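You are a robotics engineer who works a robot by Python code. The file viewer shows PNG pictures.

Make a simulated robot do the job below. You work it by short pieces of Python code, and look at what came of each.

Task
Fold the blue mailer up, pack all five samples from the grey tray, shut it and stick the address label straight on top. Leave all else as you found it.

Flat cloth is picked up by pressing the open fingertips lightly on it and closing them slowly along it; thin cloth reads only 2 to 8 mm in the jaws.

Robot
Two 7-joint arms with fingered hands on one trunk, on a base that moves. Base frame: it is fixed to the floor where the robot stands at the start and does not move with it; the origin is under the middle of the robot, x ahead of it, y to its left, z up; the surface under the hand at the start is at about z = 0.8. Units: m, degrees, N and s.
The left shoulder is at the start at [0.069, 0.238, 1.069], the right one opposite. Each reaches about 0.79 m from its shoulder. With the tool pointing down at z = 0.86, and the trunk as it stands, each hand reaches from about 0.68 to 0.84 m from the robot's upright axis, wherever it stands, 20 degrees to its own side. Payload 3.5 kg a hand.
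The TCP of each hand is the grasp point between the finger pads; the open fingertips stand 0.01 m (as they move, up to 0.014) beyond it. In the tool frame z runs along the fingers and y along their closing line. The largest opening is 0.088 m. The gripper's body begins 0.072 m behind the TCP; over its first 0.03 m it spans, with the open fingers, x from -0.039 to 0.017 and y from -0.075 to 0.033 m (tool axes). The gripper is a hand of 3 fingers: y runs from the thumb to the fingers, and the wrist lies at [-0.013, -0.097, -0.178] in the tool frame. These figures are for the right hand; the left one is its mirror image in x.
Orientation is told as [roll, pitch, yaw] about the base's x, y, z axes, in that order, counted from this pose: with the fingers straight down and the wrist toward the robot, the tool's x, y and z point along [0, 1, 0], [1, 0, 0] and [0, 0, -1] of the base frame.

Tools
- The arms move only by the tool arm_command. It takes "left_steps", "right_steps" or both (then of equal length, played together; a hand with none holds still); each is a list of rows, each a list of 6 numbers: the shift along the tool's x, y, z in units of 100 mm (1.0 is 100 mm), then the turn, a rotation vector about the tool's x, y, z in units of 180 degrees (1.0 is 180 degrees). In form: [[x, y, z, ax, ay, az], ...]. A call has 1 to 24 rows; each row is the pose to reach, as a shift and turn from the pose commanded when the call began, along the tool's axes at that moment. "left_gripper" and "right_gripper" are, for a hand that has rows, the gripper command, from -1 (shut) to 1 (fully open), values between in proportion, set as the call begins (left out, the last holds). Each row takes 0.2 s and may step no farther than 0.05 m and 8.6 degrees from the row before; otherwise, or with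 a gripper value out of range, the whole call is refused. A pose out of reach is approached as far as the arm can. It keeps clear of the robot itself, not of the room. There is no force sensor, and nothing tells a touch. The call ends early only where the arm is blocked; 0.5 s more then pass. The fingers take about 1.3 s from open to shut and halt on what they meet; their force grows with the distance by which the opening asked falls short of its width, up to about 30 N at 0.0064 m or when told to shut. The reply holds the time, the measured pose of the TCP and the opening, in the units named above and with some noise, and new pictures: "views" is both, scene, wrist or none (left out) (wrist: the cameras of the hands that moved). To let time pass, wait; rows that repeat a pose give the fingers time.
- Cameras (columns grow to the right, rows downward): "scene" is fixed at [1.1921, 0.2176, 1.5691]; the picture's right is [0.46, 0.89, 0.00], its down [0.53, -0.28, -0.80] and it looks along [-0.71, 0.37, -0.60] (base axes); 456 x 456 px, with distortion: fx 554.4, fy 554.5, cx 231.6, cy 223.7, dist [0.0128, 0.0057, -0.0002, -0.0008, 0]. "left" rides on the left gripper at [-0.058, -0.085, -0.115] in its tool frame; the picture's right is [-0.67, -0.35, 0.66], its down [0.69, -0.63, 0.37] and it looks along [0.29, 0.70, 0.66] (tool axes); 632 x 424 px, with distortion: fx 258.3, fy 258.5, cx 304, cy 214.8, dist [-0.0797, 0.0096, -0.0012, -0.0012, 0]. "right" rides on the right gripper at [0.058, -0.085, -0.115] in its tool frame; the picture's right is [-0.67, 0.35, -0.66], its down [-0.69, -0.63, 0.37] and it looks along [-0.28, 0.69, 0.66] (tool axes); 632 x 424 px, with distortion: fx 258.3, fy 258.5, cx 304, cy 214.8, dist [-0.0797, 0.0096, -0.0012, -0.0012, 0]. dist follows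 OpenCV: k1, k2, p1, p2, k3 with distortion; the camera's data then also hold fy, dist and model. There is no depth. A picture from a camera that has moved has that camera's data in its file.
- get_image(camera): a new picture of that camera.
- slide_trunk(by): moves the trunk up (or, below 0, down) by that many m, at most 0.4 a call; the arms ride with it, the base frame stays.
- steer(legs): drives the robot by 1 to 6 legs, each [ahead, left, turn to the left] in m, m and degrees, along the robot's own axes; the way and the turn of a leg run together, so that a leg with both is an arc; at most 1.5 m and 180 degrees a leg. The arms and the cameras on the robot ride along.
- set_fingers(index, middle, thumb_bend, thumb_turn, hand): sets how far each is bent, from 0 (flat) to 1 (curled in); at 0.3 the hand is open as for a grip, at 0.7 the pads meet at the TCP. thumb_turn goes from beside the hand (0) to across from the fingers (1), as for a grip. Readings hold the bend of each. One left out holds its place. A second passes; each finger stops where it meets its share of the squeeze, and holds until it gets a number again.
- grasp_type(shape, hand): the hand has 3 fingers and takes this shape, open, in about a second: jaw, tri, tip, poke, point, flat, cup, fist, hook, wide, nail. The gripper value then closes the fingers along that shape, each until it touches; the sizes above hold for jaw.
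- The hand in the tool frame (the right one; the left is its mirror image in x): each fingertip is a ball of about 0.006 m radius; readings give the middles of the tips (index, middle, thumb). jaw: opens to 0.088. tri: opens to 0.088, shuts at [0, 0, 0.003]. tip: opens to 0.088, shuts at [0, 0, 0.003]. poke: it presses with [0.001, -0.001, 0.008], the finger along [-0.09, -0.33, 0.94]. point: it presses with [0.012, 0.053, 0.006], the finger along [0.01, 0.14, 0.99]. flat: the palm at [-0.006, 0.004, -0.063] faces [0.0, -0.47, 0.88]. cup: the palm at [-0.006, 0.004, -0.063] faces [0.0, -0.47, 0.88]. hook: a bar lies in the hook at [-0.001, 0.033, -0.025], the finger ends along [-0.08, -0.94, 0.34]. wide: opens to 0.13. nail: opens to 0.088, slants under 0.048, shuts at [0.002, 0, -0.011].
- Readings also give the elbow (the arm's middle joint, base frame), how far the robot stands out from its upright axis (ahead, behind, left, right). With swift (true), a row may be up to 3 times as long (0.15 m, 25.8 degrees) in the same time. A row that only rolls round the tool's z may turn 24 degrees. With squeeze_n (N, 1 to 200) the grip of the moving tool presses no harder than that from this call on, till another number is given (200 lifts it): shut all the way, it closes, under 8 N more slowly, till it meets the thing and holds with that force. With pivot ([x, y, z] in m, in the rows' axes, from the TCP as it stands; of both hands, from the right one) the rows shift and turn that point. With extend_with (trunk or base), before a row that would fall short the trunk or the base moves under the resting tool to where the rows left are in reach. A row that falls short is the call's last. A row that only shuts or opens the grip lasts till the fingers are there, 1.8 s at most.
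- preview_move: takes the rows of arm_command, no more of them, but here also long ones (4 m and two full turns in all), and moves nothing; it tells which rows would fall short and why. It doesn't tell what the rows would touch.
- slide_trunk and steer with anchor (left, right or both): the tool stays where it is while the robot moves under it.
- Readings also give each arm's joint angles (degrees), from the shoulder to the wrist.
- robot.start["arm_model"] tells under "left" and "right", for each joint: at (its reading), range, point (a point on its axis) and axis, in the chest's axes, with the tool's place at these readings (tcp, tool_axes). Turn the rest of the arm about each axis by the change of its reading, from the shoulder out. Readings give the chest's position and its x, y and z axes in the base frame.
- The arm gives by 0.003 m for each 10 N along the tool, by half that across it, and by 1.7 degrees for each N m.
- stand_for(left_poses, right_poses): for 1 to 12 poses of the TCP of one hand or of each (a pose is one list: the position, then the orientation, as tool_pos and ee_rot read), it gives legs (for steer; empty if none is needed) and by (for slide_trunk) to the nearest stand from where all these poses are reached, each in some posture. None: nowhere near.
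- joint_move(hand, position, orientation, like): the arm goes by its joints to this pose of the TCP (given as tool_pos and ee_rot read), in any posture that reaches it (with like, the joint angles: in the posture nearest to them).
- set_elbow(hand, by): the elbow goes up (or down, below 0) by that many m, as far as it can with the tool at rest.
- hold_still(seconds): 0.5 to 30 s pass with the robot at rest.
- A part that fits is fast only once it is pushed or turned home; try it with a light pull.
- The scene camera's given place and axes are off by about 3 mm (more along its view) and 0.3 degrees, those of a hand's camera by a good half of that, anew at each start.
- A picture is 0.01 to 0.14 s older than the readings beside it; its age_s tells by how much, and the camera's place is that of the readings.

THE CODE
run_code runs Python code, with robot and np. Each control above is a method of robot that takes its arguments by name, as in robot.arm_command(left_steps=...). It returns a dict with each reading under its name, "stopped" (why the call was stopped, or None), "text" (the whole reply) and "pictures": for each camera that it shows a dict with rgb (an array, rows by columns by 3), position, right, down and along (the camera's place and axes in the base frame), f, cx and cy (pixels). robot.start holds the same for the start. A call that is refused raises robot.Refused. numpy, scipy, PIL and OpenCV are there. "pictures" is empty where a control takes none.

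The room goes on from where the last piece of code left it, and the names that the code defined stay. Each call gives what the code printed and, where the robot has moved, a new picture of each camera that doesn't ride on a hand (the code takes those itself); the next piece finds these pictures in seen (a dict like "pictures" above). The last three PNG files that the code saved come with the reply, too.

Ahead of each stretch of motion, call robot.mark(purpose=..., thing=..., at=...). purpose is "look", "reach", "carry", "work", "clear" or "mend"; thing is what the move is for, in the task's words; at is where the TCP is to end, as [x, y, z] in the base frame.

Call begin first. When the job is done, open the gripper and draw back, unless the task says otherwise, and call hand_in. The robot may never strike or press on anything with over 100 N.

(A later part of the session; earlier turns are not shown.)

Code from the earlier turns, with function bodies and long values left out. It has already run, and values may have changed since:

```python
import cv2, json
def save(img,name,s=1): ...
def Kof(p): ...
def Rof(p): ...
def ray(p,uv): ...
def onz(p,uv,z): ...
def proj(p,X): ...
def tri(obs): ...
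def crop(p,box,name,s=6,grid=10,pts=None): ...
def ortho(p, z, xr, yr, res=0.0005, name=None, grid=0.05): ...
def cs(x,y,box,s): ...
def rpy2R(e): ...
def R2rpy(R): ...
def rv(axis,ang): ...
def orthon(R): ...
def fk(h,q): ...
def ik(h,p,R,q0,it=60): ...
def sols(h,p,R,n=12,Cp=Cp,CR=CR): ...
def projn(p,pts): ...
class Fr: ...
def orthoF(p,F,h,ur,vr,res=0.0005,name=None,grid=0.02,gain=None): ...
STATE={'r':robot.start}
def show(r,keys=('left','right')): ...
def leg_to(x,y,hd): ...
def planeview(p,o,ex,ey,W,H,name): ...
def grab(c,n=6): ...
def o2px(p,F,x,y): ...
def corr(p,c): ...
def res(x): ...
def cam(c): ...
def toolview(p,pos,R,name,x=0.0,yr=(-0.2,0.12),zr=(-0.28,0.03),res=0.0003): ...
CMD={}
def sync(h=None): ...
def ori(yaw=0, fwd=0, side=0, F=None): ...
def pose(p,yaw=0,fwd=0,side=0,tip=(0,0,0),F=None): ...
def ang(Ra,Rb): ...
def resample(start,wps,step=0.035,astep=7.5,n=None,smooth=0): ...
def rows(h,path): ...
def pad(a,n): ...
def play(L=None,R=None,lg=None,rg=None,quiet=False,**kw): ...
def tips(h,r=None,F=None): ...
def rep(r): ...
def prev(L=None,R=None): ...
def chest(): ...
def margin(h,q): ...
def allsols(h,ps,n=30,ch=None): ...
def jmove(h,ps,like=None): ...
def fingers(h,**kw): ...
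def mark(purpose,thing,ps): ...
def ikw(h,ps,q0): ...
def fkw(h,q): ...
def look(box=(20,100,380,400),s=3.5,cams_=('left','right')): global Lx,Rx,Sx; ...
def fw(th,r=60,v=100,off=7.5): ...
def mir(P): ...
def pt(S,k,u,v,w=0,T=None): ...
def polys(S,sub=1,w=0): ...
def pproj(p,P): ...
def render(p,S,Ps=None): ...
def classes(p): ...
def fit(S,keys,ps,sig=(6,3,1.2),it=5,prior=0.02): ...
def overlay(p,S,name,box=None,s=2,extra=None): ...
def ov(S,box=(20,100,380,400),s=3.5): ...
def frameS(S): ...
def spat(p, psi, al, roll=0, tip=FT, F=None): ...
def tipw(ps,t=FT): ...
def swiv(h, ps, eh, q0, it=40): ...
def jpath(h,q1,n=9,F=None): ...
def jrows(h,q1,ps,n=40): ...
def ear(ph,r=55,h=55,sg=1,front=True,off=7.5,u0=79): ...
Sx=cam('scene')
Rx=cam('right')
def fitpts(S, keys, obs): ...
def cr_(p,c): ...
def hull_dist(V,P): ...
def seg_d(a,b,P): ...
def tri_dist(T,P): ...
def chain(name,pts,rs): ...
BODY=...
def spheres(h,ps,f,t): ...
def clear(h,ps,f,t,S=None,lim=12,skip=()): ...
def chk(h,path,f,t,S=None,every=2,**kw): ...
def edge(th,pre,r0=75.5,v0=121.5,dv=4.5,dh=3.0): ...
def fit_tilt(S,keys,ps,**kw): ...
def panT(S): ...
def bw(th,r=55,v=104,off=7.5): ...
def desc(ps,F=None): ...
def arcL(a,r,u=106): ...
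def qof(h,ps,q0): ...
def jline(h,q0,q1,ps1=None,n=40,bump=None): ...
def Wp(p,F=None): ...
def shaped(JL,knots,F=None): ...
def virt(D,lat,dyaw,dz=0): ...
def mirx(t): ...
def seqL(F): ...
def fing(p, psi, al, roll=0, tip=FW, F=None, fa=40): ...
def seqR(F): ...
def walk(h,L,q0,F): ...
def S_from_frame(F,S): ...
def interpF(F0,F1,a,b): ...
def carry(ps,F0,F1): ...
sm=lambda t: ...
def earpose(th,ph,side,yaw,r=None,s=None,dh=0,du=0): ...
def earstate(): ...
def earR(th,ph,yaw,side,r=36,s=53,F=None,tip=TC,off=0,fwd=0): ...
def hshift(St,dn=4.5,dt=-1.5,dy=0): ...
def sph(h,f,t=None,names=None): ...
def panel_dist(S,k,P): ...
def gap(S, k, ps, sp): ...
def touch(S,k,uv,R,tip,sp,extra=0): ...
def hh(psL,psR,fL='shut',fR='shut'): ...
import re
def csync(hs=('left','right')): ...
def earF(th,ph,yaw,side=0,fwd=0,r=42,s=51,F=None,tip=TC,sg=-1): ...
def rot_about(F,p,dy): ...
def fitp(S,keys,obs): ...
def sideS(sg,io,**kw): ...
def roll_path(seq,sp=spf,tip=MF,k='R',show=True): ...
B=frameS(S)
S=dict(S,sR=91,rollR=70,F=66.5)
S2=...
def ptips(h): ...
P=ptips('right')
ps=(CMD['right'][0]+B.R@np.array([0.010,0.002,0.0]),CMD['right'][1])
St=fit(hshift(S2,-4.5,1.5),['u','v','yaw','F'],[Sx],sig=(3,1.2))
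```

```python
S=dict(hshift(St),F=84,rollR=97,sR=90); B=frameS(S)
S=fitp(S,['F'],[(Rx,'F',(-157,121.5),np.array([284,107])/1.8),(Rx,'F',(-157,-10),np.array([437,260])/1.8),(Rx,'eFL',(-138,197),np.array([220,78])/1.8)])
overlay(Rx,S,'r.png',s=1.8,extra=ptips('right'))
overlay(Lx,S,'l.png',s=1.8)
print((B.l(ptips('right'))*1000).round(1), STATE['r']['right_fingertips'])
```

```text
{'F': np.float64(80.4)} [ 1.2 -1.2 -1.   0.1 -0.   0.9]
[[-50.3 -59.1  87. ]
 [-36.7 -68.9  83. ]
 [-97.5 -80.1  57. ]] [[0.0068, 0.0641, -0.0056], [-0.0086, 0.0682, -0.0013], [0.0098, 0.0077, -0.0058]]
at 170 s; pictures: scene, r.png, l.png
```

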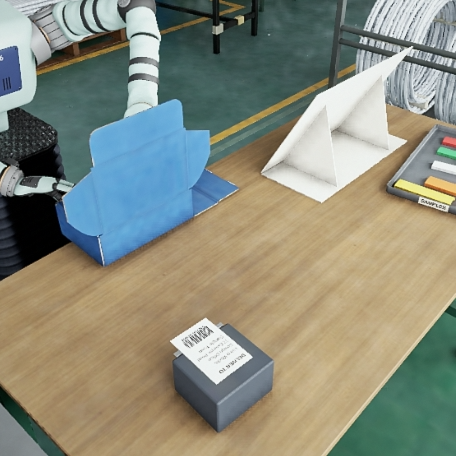

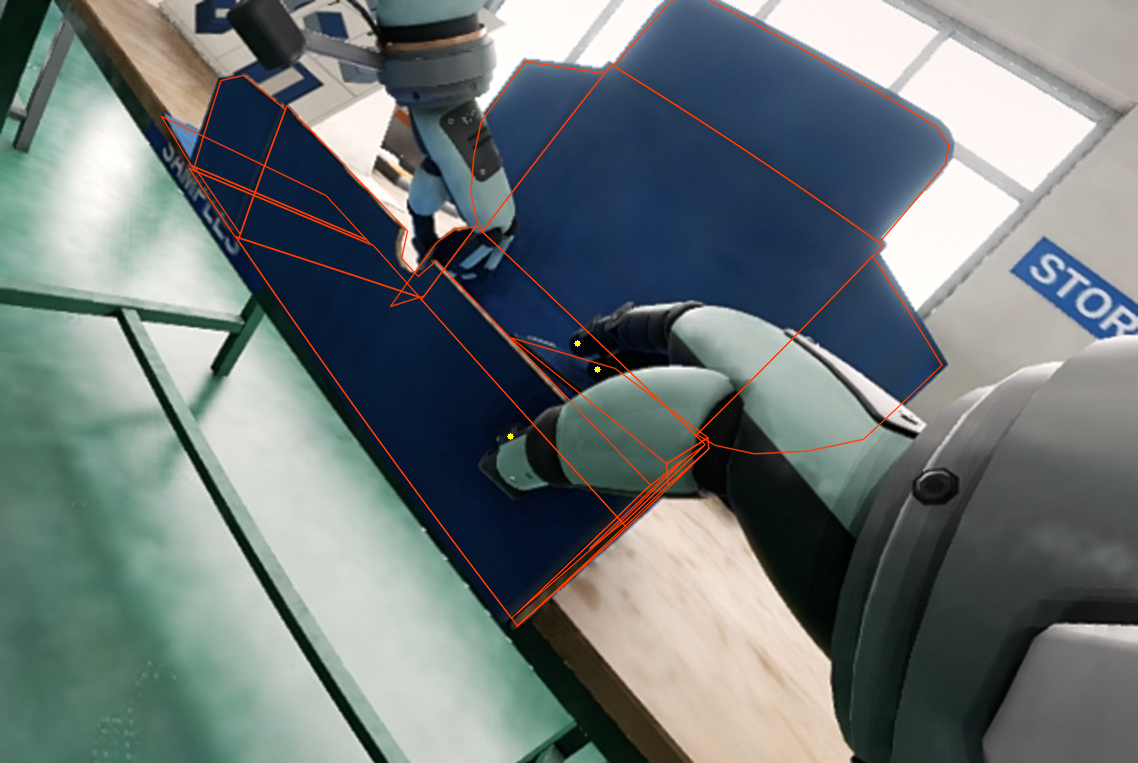

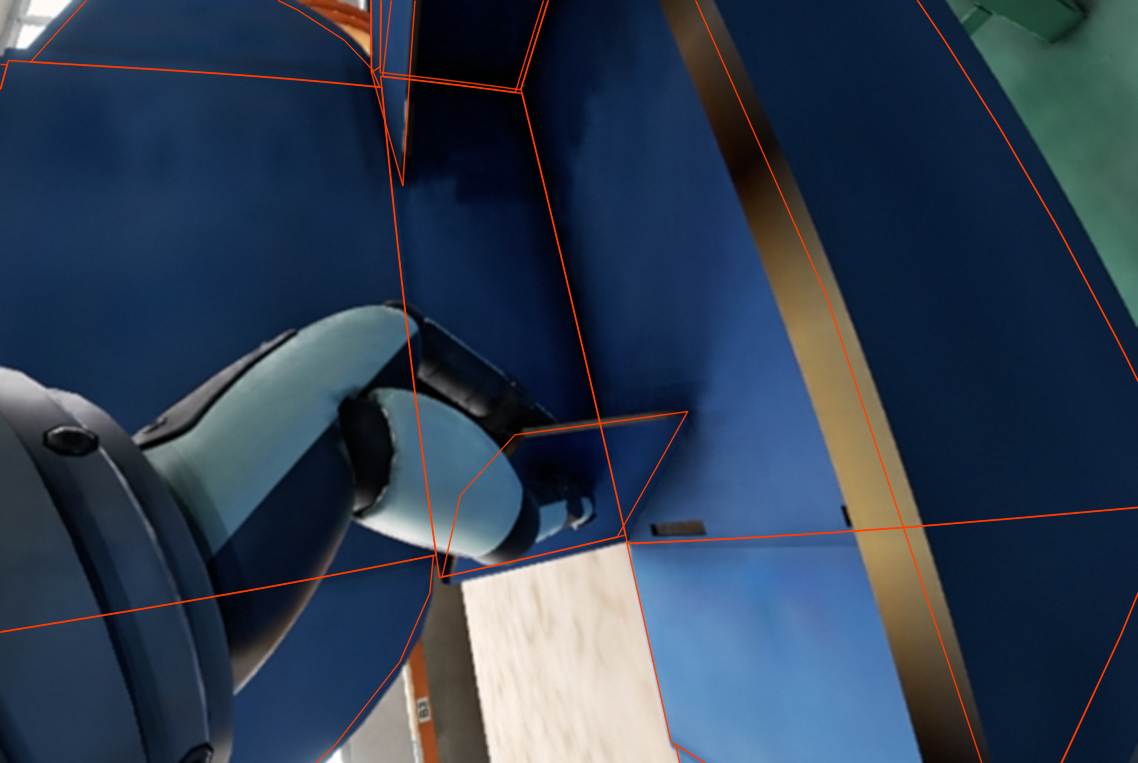

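```python
ps=(CMD['right'][0]+B.R@np.array([0.012,0.003,-0.002]),CMD['right'][1])
mark('work','stand the front wall upright and fold the right inner wall down',ps)
r=play(R=resample(CMD['right'],[ps],n=3))
look(box=(30,100,330,380),s=3.5,cams_=('right','left'))
St=fit(hshift(S,-4.5,1.5),['u','v','yaw'],[Sx],sig=(3,1.2))
overlay(Rx,dict(hshift(St),F=88),'r.png',s=1.8)
```

```text
t 171.3 stopped None base [-0.407, 0.2395, 20.8] chest [-0.3644, 0.2509, 1.0694]
  left tcp [38.  97.  38.9] err [-1.3 -1.5  7. ] 0.3 w 0.0 bend [0.71, 0.71, 0.69, 1.0] q [121, 42, -130, 88, 34, -23, 68] elb [-267.  273.  378.]
      tips [[37.2, 93.9, 33.5], [46.7, 99.1, 42.5], [37.6, 105.4, 38.7]]
  right tcp [-80.  -85.8  48. ] err [0.4 2.5 0.4] 0.8 w 0.0599 bend [0.18, 0.17, 0.8, 0.66] q [58, 60, -57, 120, 26, -45, 82] elb [-325. -467.  167.]
      tips [[-37.7, -54.8, 85.9], [-24.6, -63.9, 81.9], [-99.0, -71.9, 45.8]]
{'u': -110.1, 'v': 16.7, 'yaw': -24.4, 'F': 80.4, 'h': 0.0, 'rx': 0.0, 'ry': 0.0, 'Bk': 90.0, 'eFL': 0.0, 'eFR': 90.0, 'eBL': 118.0, 'lid': 0.0, 'eBR': 90.9, 'sR': 90.0, 'rollR': 97.0} 13
at 171 s; pictures: scene, l.png, s.png, r.png
```

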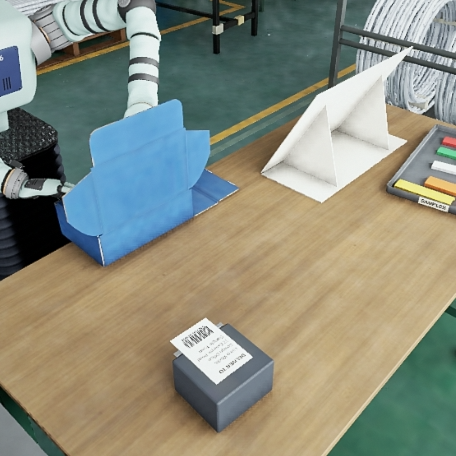

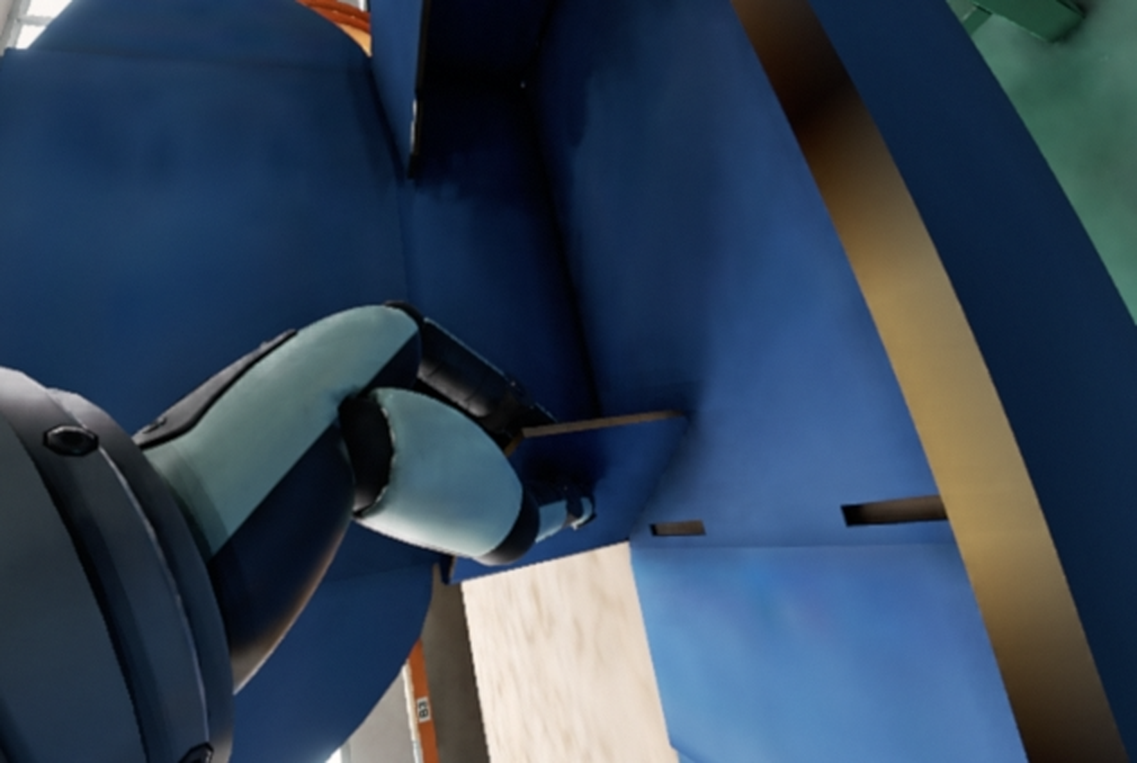

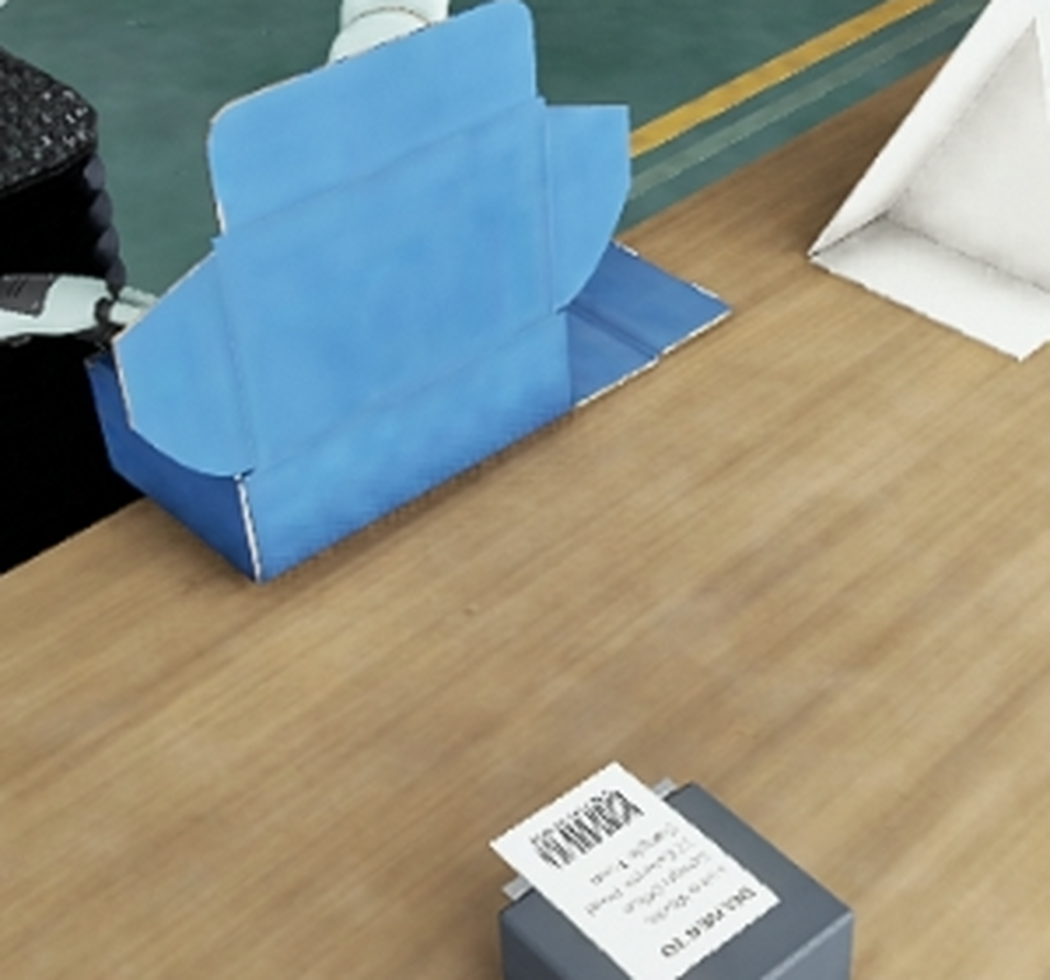

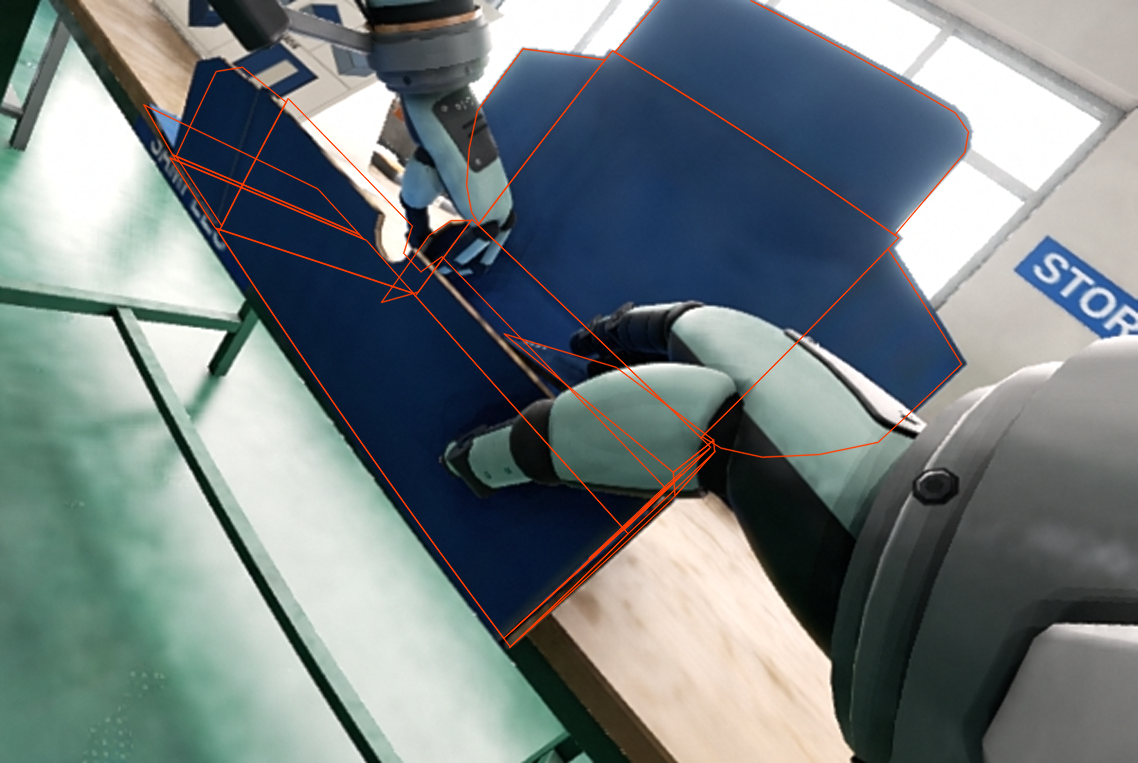

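```python
ps=(CMD['right'][0]+B.R@np.array([0.0,-0.005,-0.013]),CMD['right'][1])
mark('work','fold the right inner wall of the blue mailer down over the ears',ps)
r=play(R=resample(CMD['right'],[ps],n=3))
look(box=(30,100,330,380),s=3.5,cams_=('right','left'))
St=fit(hshift(S,-4.5,1.5),['u','v','yaw'],[Sx],sig=(3,1.2))
```

```text
t 172.4 stopped None base [-0.407, 0.2395, 20.8] chest [-0.364, 0.2511, 1.0694]
  left tcp [38.4 97.2 38.8] err [-0.9 -1.3  6.9] 0.3 w 0.0 bend [0.71, 0.71, 0.69, 1.0] q [121, 42, -130, 88, 34, -23, 68] elb [-267.  273.  378.]
      tips [[37.6, 94.1, 33.4], [47.1, 99.3, 42.4], [38.0, 105.6, 38.6]]
  right tcp [-79.  -92.   34.5] err [ 1.4  1.4 -0.1] 0.8 w 0.0398 bend [0.18, 0.16, 0.87, 0.43] q [58, 60, -58, 119, 22, -43, 83] elb [-328. -471.  161.]
      tips [[-36.7, -60.9, 72.4], [-21.9, -69.6, 69.9], [-91.0, -66.0, 65.8]]
{'u': -105.0, 'v': 10.4, 'yaw': -21.5, 'F': 80.4, 'h': 0.0, 'rx': 0.0, 'ry': 0.0, 'Bk': 90.0, 'eFL': 0.0, 'eFR': 90.0, 'eBL': 118.0, 'lid': 0.0, 'eBR': 90.9, 'sR': 90.0, 'rollR': 97.0} 12
at 172 s; pictures: scene, l.png, r.png, s.png
```

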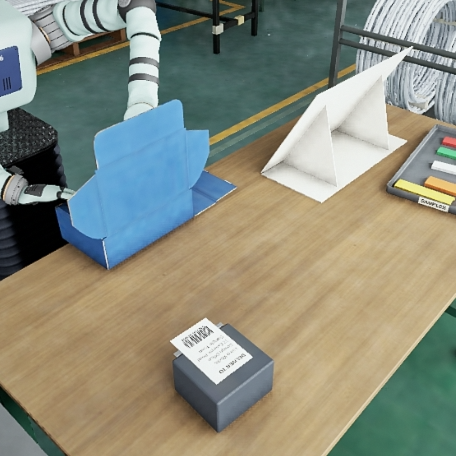

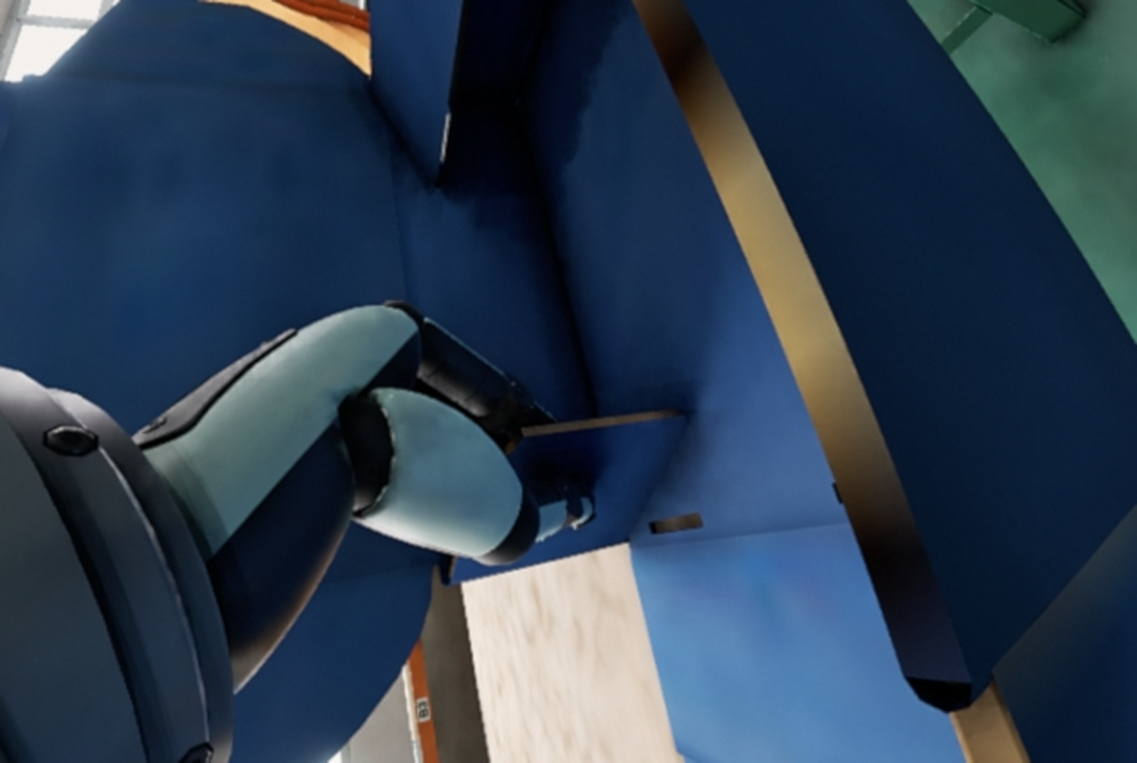

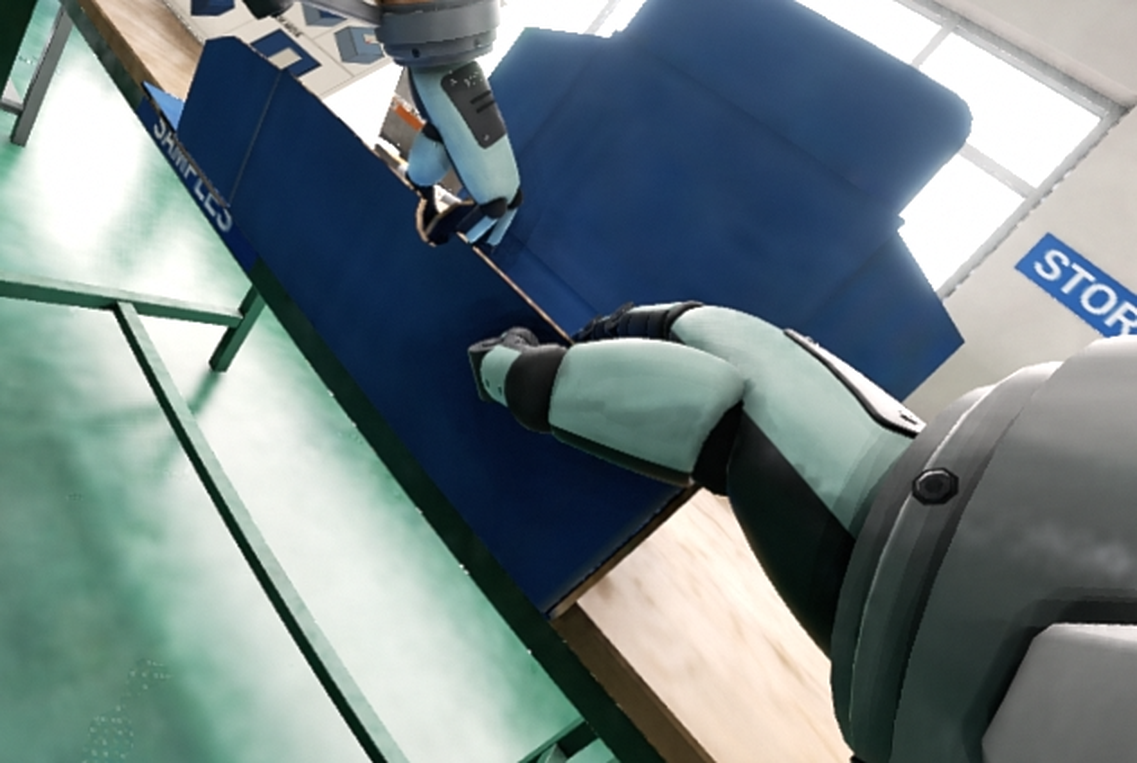

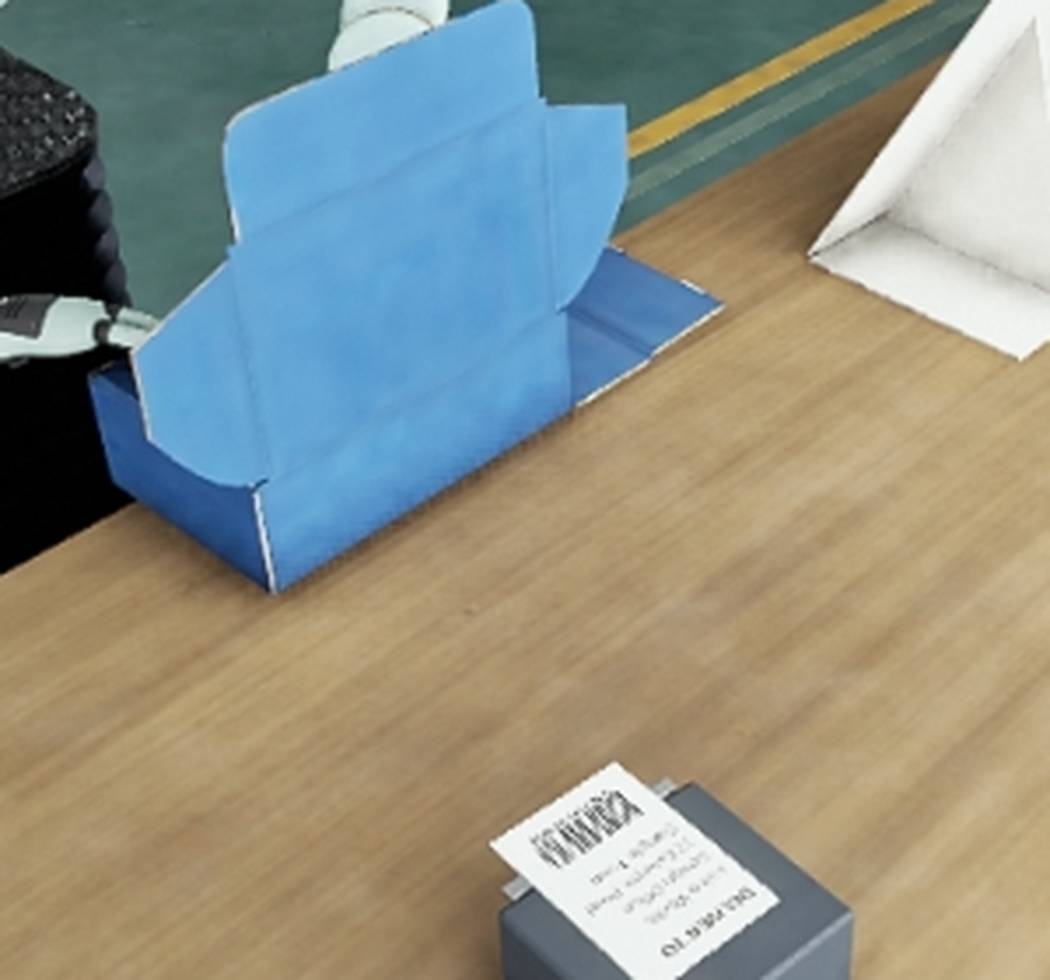

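```python
S=dict(hshift(St),F=82,rollR=110,sR=90,eBL=115); B=frameS(S)
S=fitp(S,['F'],[(Rx,'F',(-157,121.5),np.array([282,69])/1.8),(Rx,'F',(-157,-10),np.array([462,237])/1.8),(Rx,'eFL',(-138,197),np.array([206,39])/1.8),(Lx,'F',(-157,121.5),np.array([940,695])/1.8)])
S=fitp(S,['rollR'],[(Lx,'iR',(73,-284),np.array([441,185])/1.8)])
overlay(Rx,S,'r.png',s=1.8,extra=ptips('right'))
overlay(Lx,S,'l.png',s=1.8)
print(tips('right').round(1), STATE['r']['right_fingertips'],desc(CMD['right']))
```

```text
{'F': np.float64(79.5)} [  2.6  -1.1  -0.3  -2.7   2.2   1.6  -1.8 -49.7]
{'rollR': np.float64(112.5)} [1.5 5.9]
[[ -46.7  -55.    72.4]
 [ -32.4  -64.4   69.9]
 [-101.2  -57.4   65.8]] [[0.0068, 0.0641, -0.0056], [-0.0089, 0.0702, -0.0017], [0.0323, 0.0179, -0.0208]] ([-92.0, -85.0, 35.0], [[-0.52, 0.84, 0.13], [0.77, 0.4, 0.49], [0.36, 0.36, -0.86]])
at 172 s; pictures: scene, r.png, l.png
```

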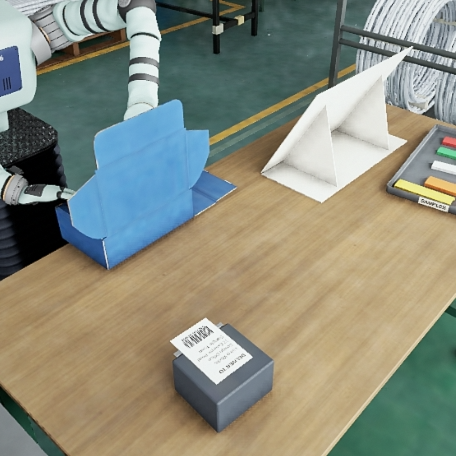

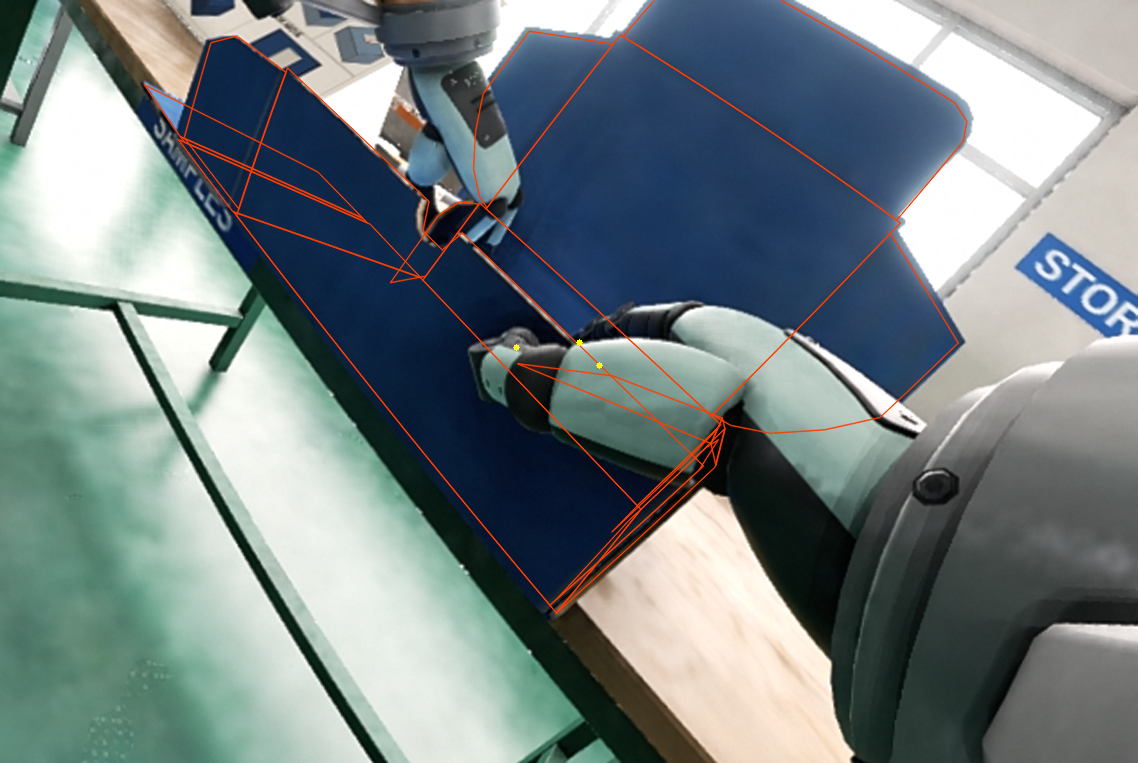

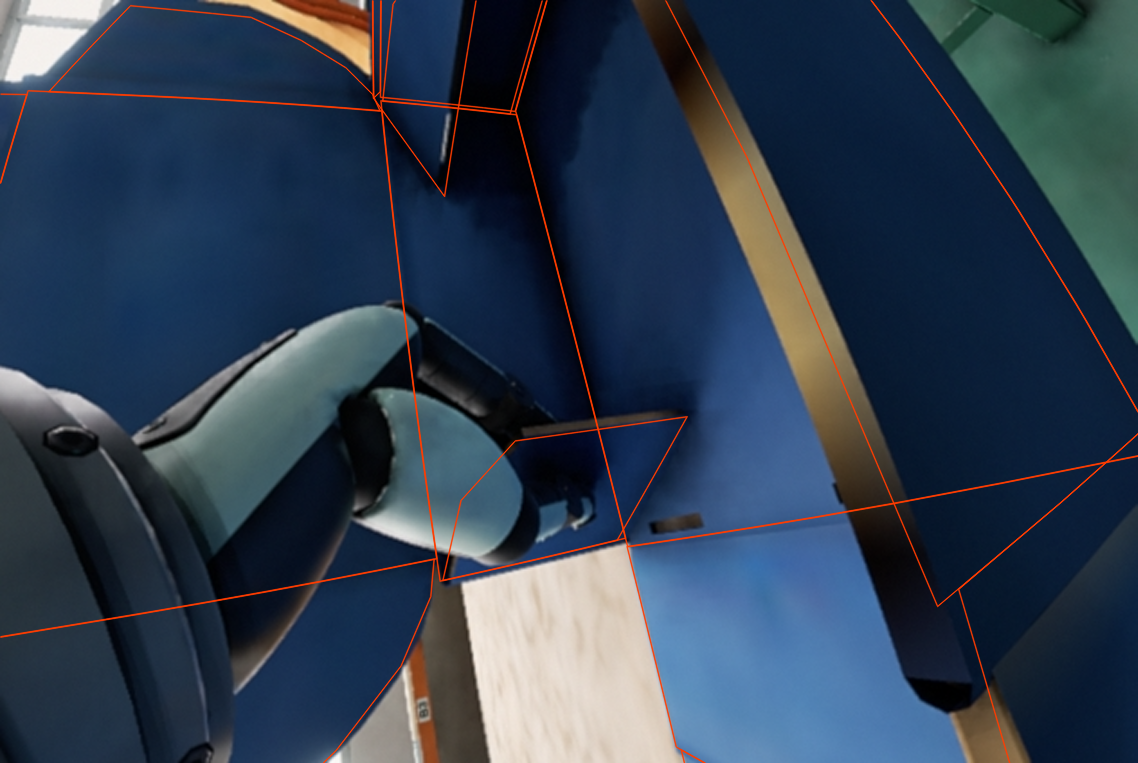

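```python
mark('mend','free the front ear under the right rim and stand the front wall upright',CMD['right'])
r=fingers('right',index=0.0,middle=0.0); print(tips('right').round(1))
r=fingers('right',thumb_bend=0.9,thumb_turn=1.0); rep(r)
look(box=(30,100,330,380),s=3.5,cams_=('right','left'))
St=fit(hshift(S,-4.5,1.5),['u','v','yaw'],[Sx],sig=(3,1.2))
print((B.l(ptips('right'))*1000).round(1))
```

```text
right [0.0, 0.01, 0.98, 0.31] [[0.0097, 0.0812, -0.0213], [-0.0074, 0.0887, -0.0143], [0.0339, 0.0198, -0.0216]] None
[[ -40.8  -51.7   94.4]
 [ -23.6  -60.5   89.7]
 [-100.9  -55.6   67.3]]
right [0.0, 0.0, 0.98, 0.62] [[0.0107, 0.0798, -0.019], [-0.0089, 0.0906, -0.0187], [0.0203, 0.0097, -0.007]] None
t 175.2 stopped None base [-0.407, 0.2395, 20.8] chest [-0.3641, 0.2511, 1.0694]
  left tcp [36.2 99.2 38.8] err [-1.1 -1.2  6.9] 0.3 w 0.0 bend [0.71, 0.71, 0.69, 1.0] q [121, 42, -130, 88, 34, -23, 68] elb [-260.  290.  378.]
      tips [[35.2, 96.1, 33.4], [44.9, 100.8, 42.4], [36.2, 107.5, 38.6]]
  right tcp [-91.  -83.9  34.3] err [ 1.   1.3 -0.3] 0.9 w 0.0565 bend [0.0, 0.0, 0.98, 0.62] q [58, 60, -58, 119, 22, -43, 83] elb [-359. -453.  168.]
      tips [[-42.0, -50.6, 92.1], [-23.3, -62.7, 94.4], [-96.6, -65.6, 48.0]]
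{'u': -105.0, 'v': 10.4, 'yaw': -21.5, 'F': 79.5, 'h': 0.0, 'rx': 0.0, 'ry': 0.0, 'Bk': 90.0, 'eFL': 0.0, 'eFR': 90.0, 'eBL': 115.0, 'lid': 0.0, 'eBR': 90.9, 'sR': 90.0, 'rollR': 112.5} 13
[[ -40.5  -51.6   98. ]
 [ -24.3  -62.3   92. ]
 [-102.5  -67.    41. ]]
at 176 s; pictures: scene, l.png, r.png, s.png
```

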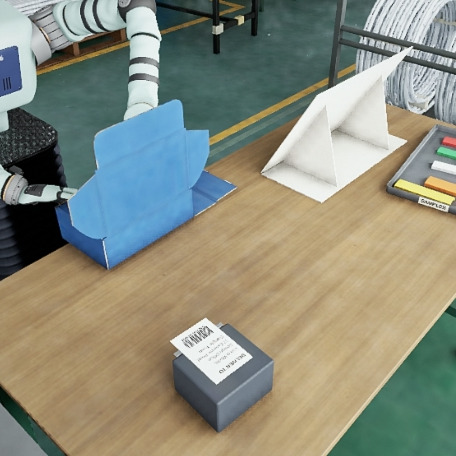

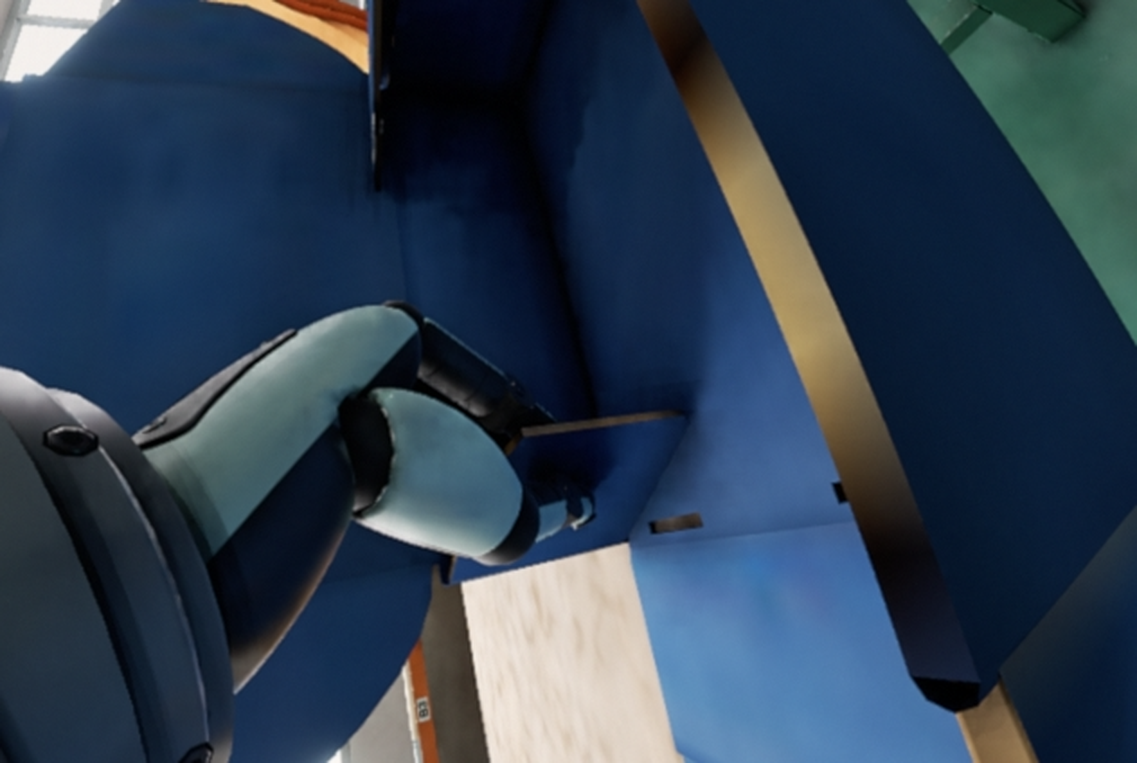

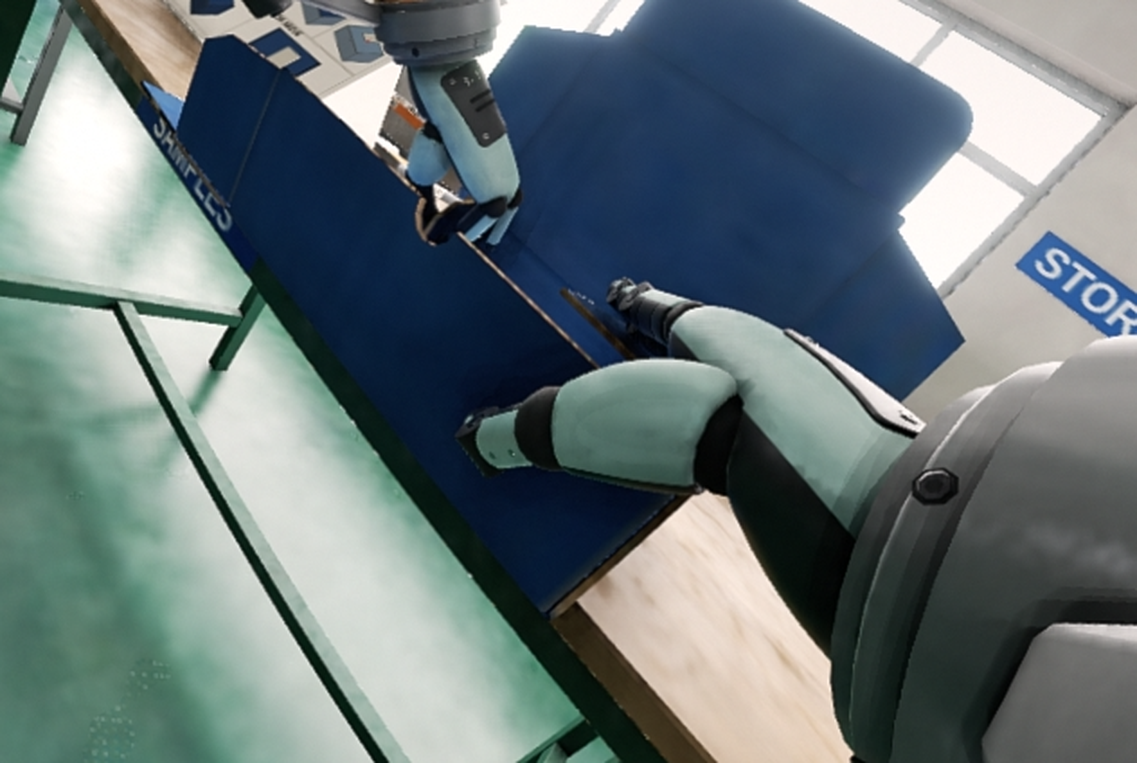

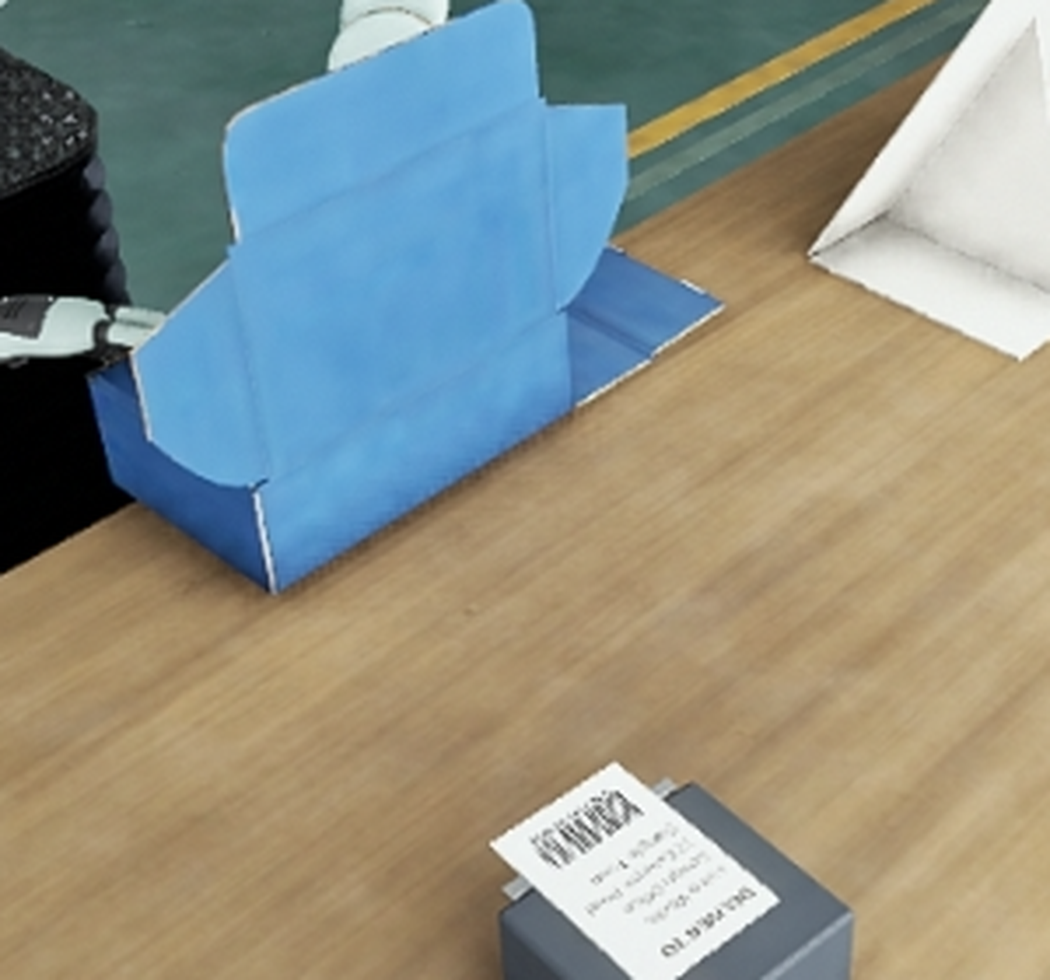

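```python
mark('work','fold the right inner wall of the blue mailer down over the ears',CMD['right'])
r=fingers('right',index=0.1,middle=0.1); print(tips('right').round(1))
r=fingers('right',thumb_bend=0.3,thumb_turn=1.0); rep(r)
look(box=(30,100,330,380),s=3.5,cams_=('right','left'))
P=ptips('right'); print((B.l(P)*1000).round(1)); print(((P-CMD['right'][0])@CMD['right'][1]*1000).round(1))
print(BODY)
```

```text
right [0.03, 0.0, 0.96, 0.67] [[0.0088, 0.079, -0.0184], [-0.0096, 0.0884, -0.0159], [0.0172, 0.0097, -0.0071]] None
[[-41.6 -52.8  90.1]
 [-23.9 -63.7  90. ]
 [-95.3 -68.8  46.9]]
right [0.05, 0.0, 0.17, 1.0] [[0.01, 0.0748, -0.0143], [-0.0096, 0.0884, -0.0159], [-0.006, -0.0576, -0.0033]] None
t 178.3 stopped None base [-0.407, 0.2395, 20.8] chest [-0.364, 0.251, 1.0694]
  left tcp [36.2 99.1 38.8] err [-1.  -1.3  6.9] 0.3 w 0.0 bend [0.71, 0.71, 0.69, 1.0] q [121, 42, -130, 89, 34, -23, 68] elb [-260.  290.  378.]
      tips [[35.3, 96.0, 33.4], [45.0, 100.8, 42.4], [36.3, 107.5, 38.6]]
  right tcp [-91.  -84.5  33.9] err [ 1.   0.7 -0.7] 0.9 w 0.1195 bend [0.05, 0.0, 0.17, 1.0] q [58, 60, -58, 119, 22, -43, 83] elb [-359. -453.  168.]
      tips [[-43.7, -52.0, 85.0], [-23.6, -63.8, 90.4], [-133.5, -113.3, 7.0]]
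[[ -44.1  -52.4   85. ]
 [ -23.4  -62.7   90. ]
 [-134.7 -113.5    7. ]]
[[  9.2  75.  -14.1]
 [ -9.6  89.3 -14.6]
 [ -5.2 -57.9  -1.9]]
[('palm', array([-0.012,  0.015, -0.075]), 0.015), ('palm', array([ 0.004,  0.015, -0.075]), 0.015), ('palm', array([-0.018, -0.01 , -0.088]), 0.016), ('palm', array([ 0.   , -0.01 , -0.088]), 0.016), ('palm', array([-0.022, -0.04 , -0.103]), 0.016), ('palm', array([-0.002, -0.04 , -0.103]), 0.016), ('flange', array([ 0.015, -0.064, -0.128]), 0.014), ('flange', array([ 0.015, -0.058, -0.12 ]), 0.014), ('flange', array([ 0.00679899, -0.04816081, -0.13987939]), 0.014), ('flange', array([ 0.00679899, -0.04216081, -0.13187939]), 0.014), ('flange', array([-0.013 , -0.0416, -0.1448]), 0.014), ('flange', array([-0.013 , -0.0356, -0.1368]), 0.014), ('flange', array([-0.03279899, -0.04816081, -0.13987939]), 0.014), ('flange', array([-0.03279899, -0.04216081, -0.13187939]), 0.014), ('flange', array([-0.041, -0.064, -0.128]), 0.014), ('flange', array([-0.041, -0.058, -0.12 ]), 0.014), ('flange', array([-0.03279899, -0.07983919, -0.11612061]), 0.014), ('flange', array([-0.03279899, -0.07383919, -0.10812061]), 0.014), ('flange', array([-0.013 , -0.0864, -0.1112]), 0.014), ('flange', array([-0.013 , -0.0804, -0.1032]), 0.014), ('flange', array([ 0.00679899, -0.07983919, -0.11612061]), 0.014), ('flange', array([ 0.00679899, -0.07383919, -0.10812061]), 0.014), ('wrist', array([-0.013, -0.097, -0.178]), 0.05), ('cam', array([ 0.06 , -0.089, -0.119]), 0.013), ('cam', array([ 0.066, -0.104, -0.133]), 0.018), ('cam', array([ 0.04 , -0.08 , -0.128]), 0.01)]
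at 178 s; pictures: scene, l.png, r.png, s.png
```

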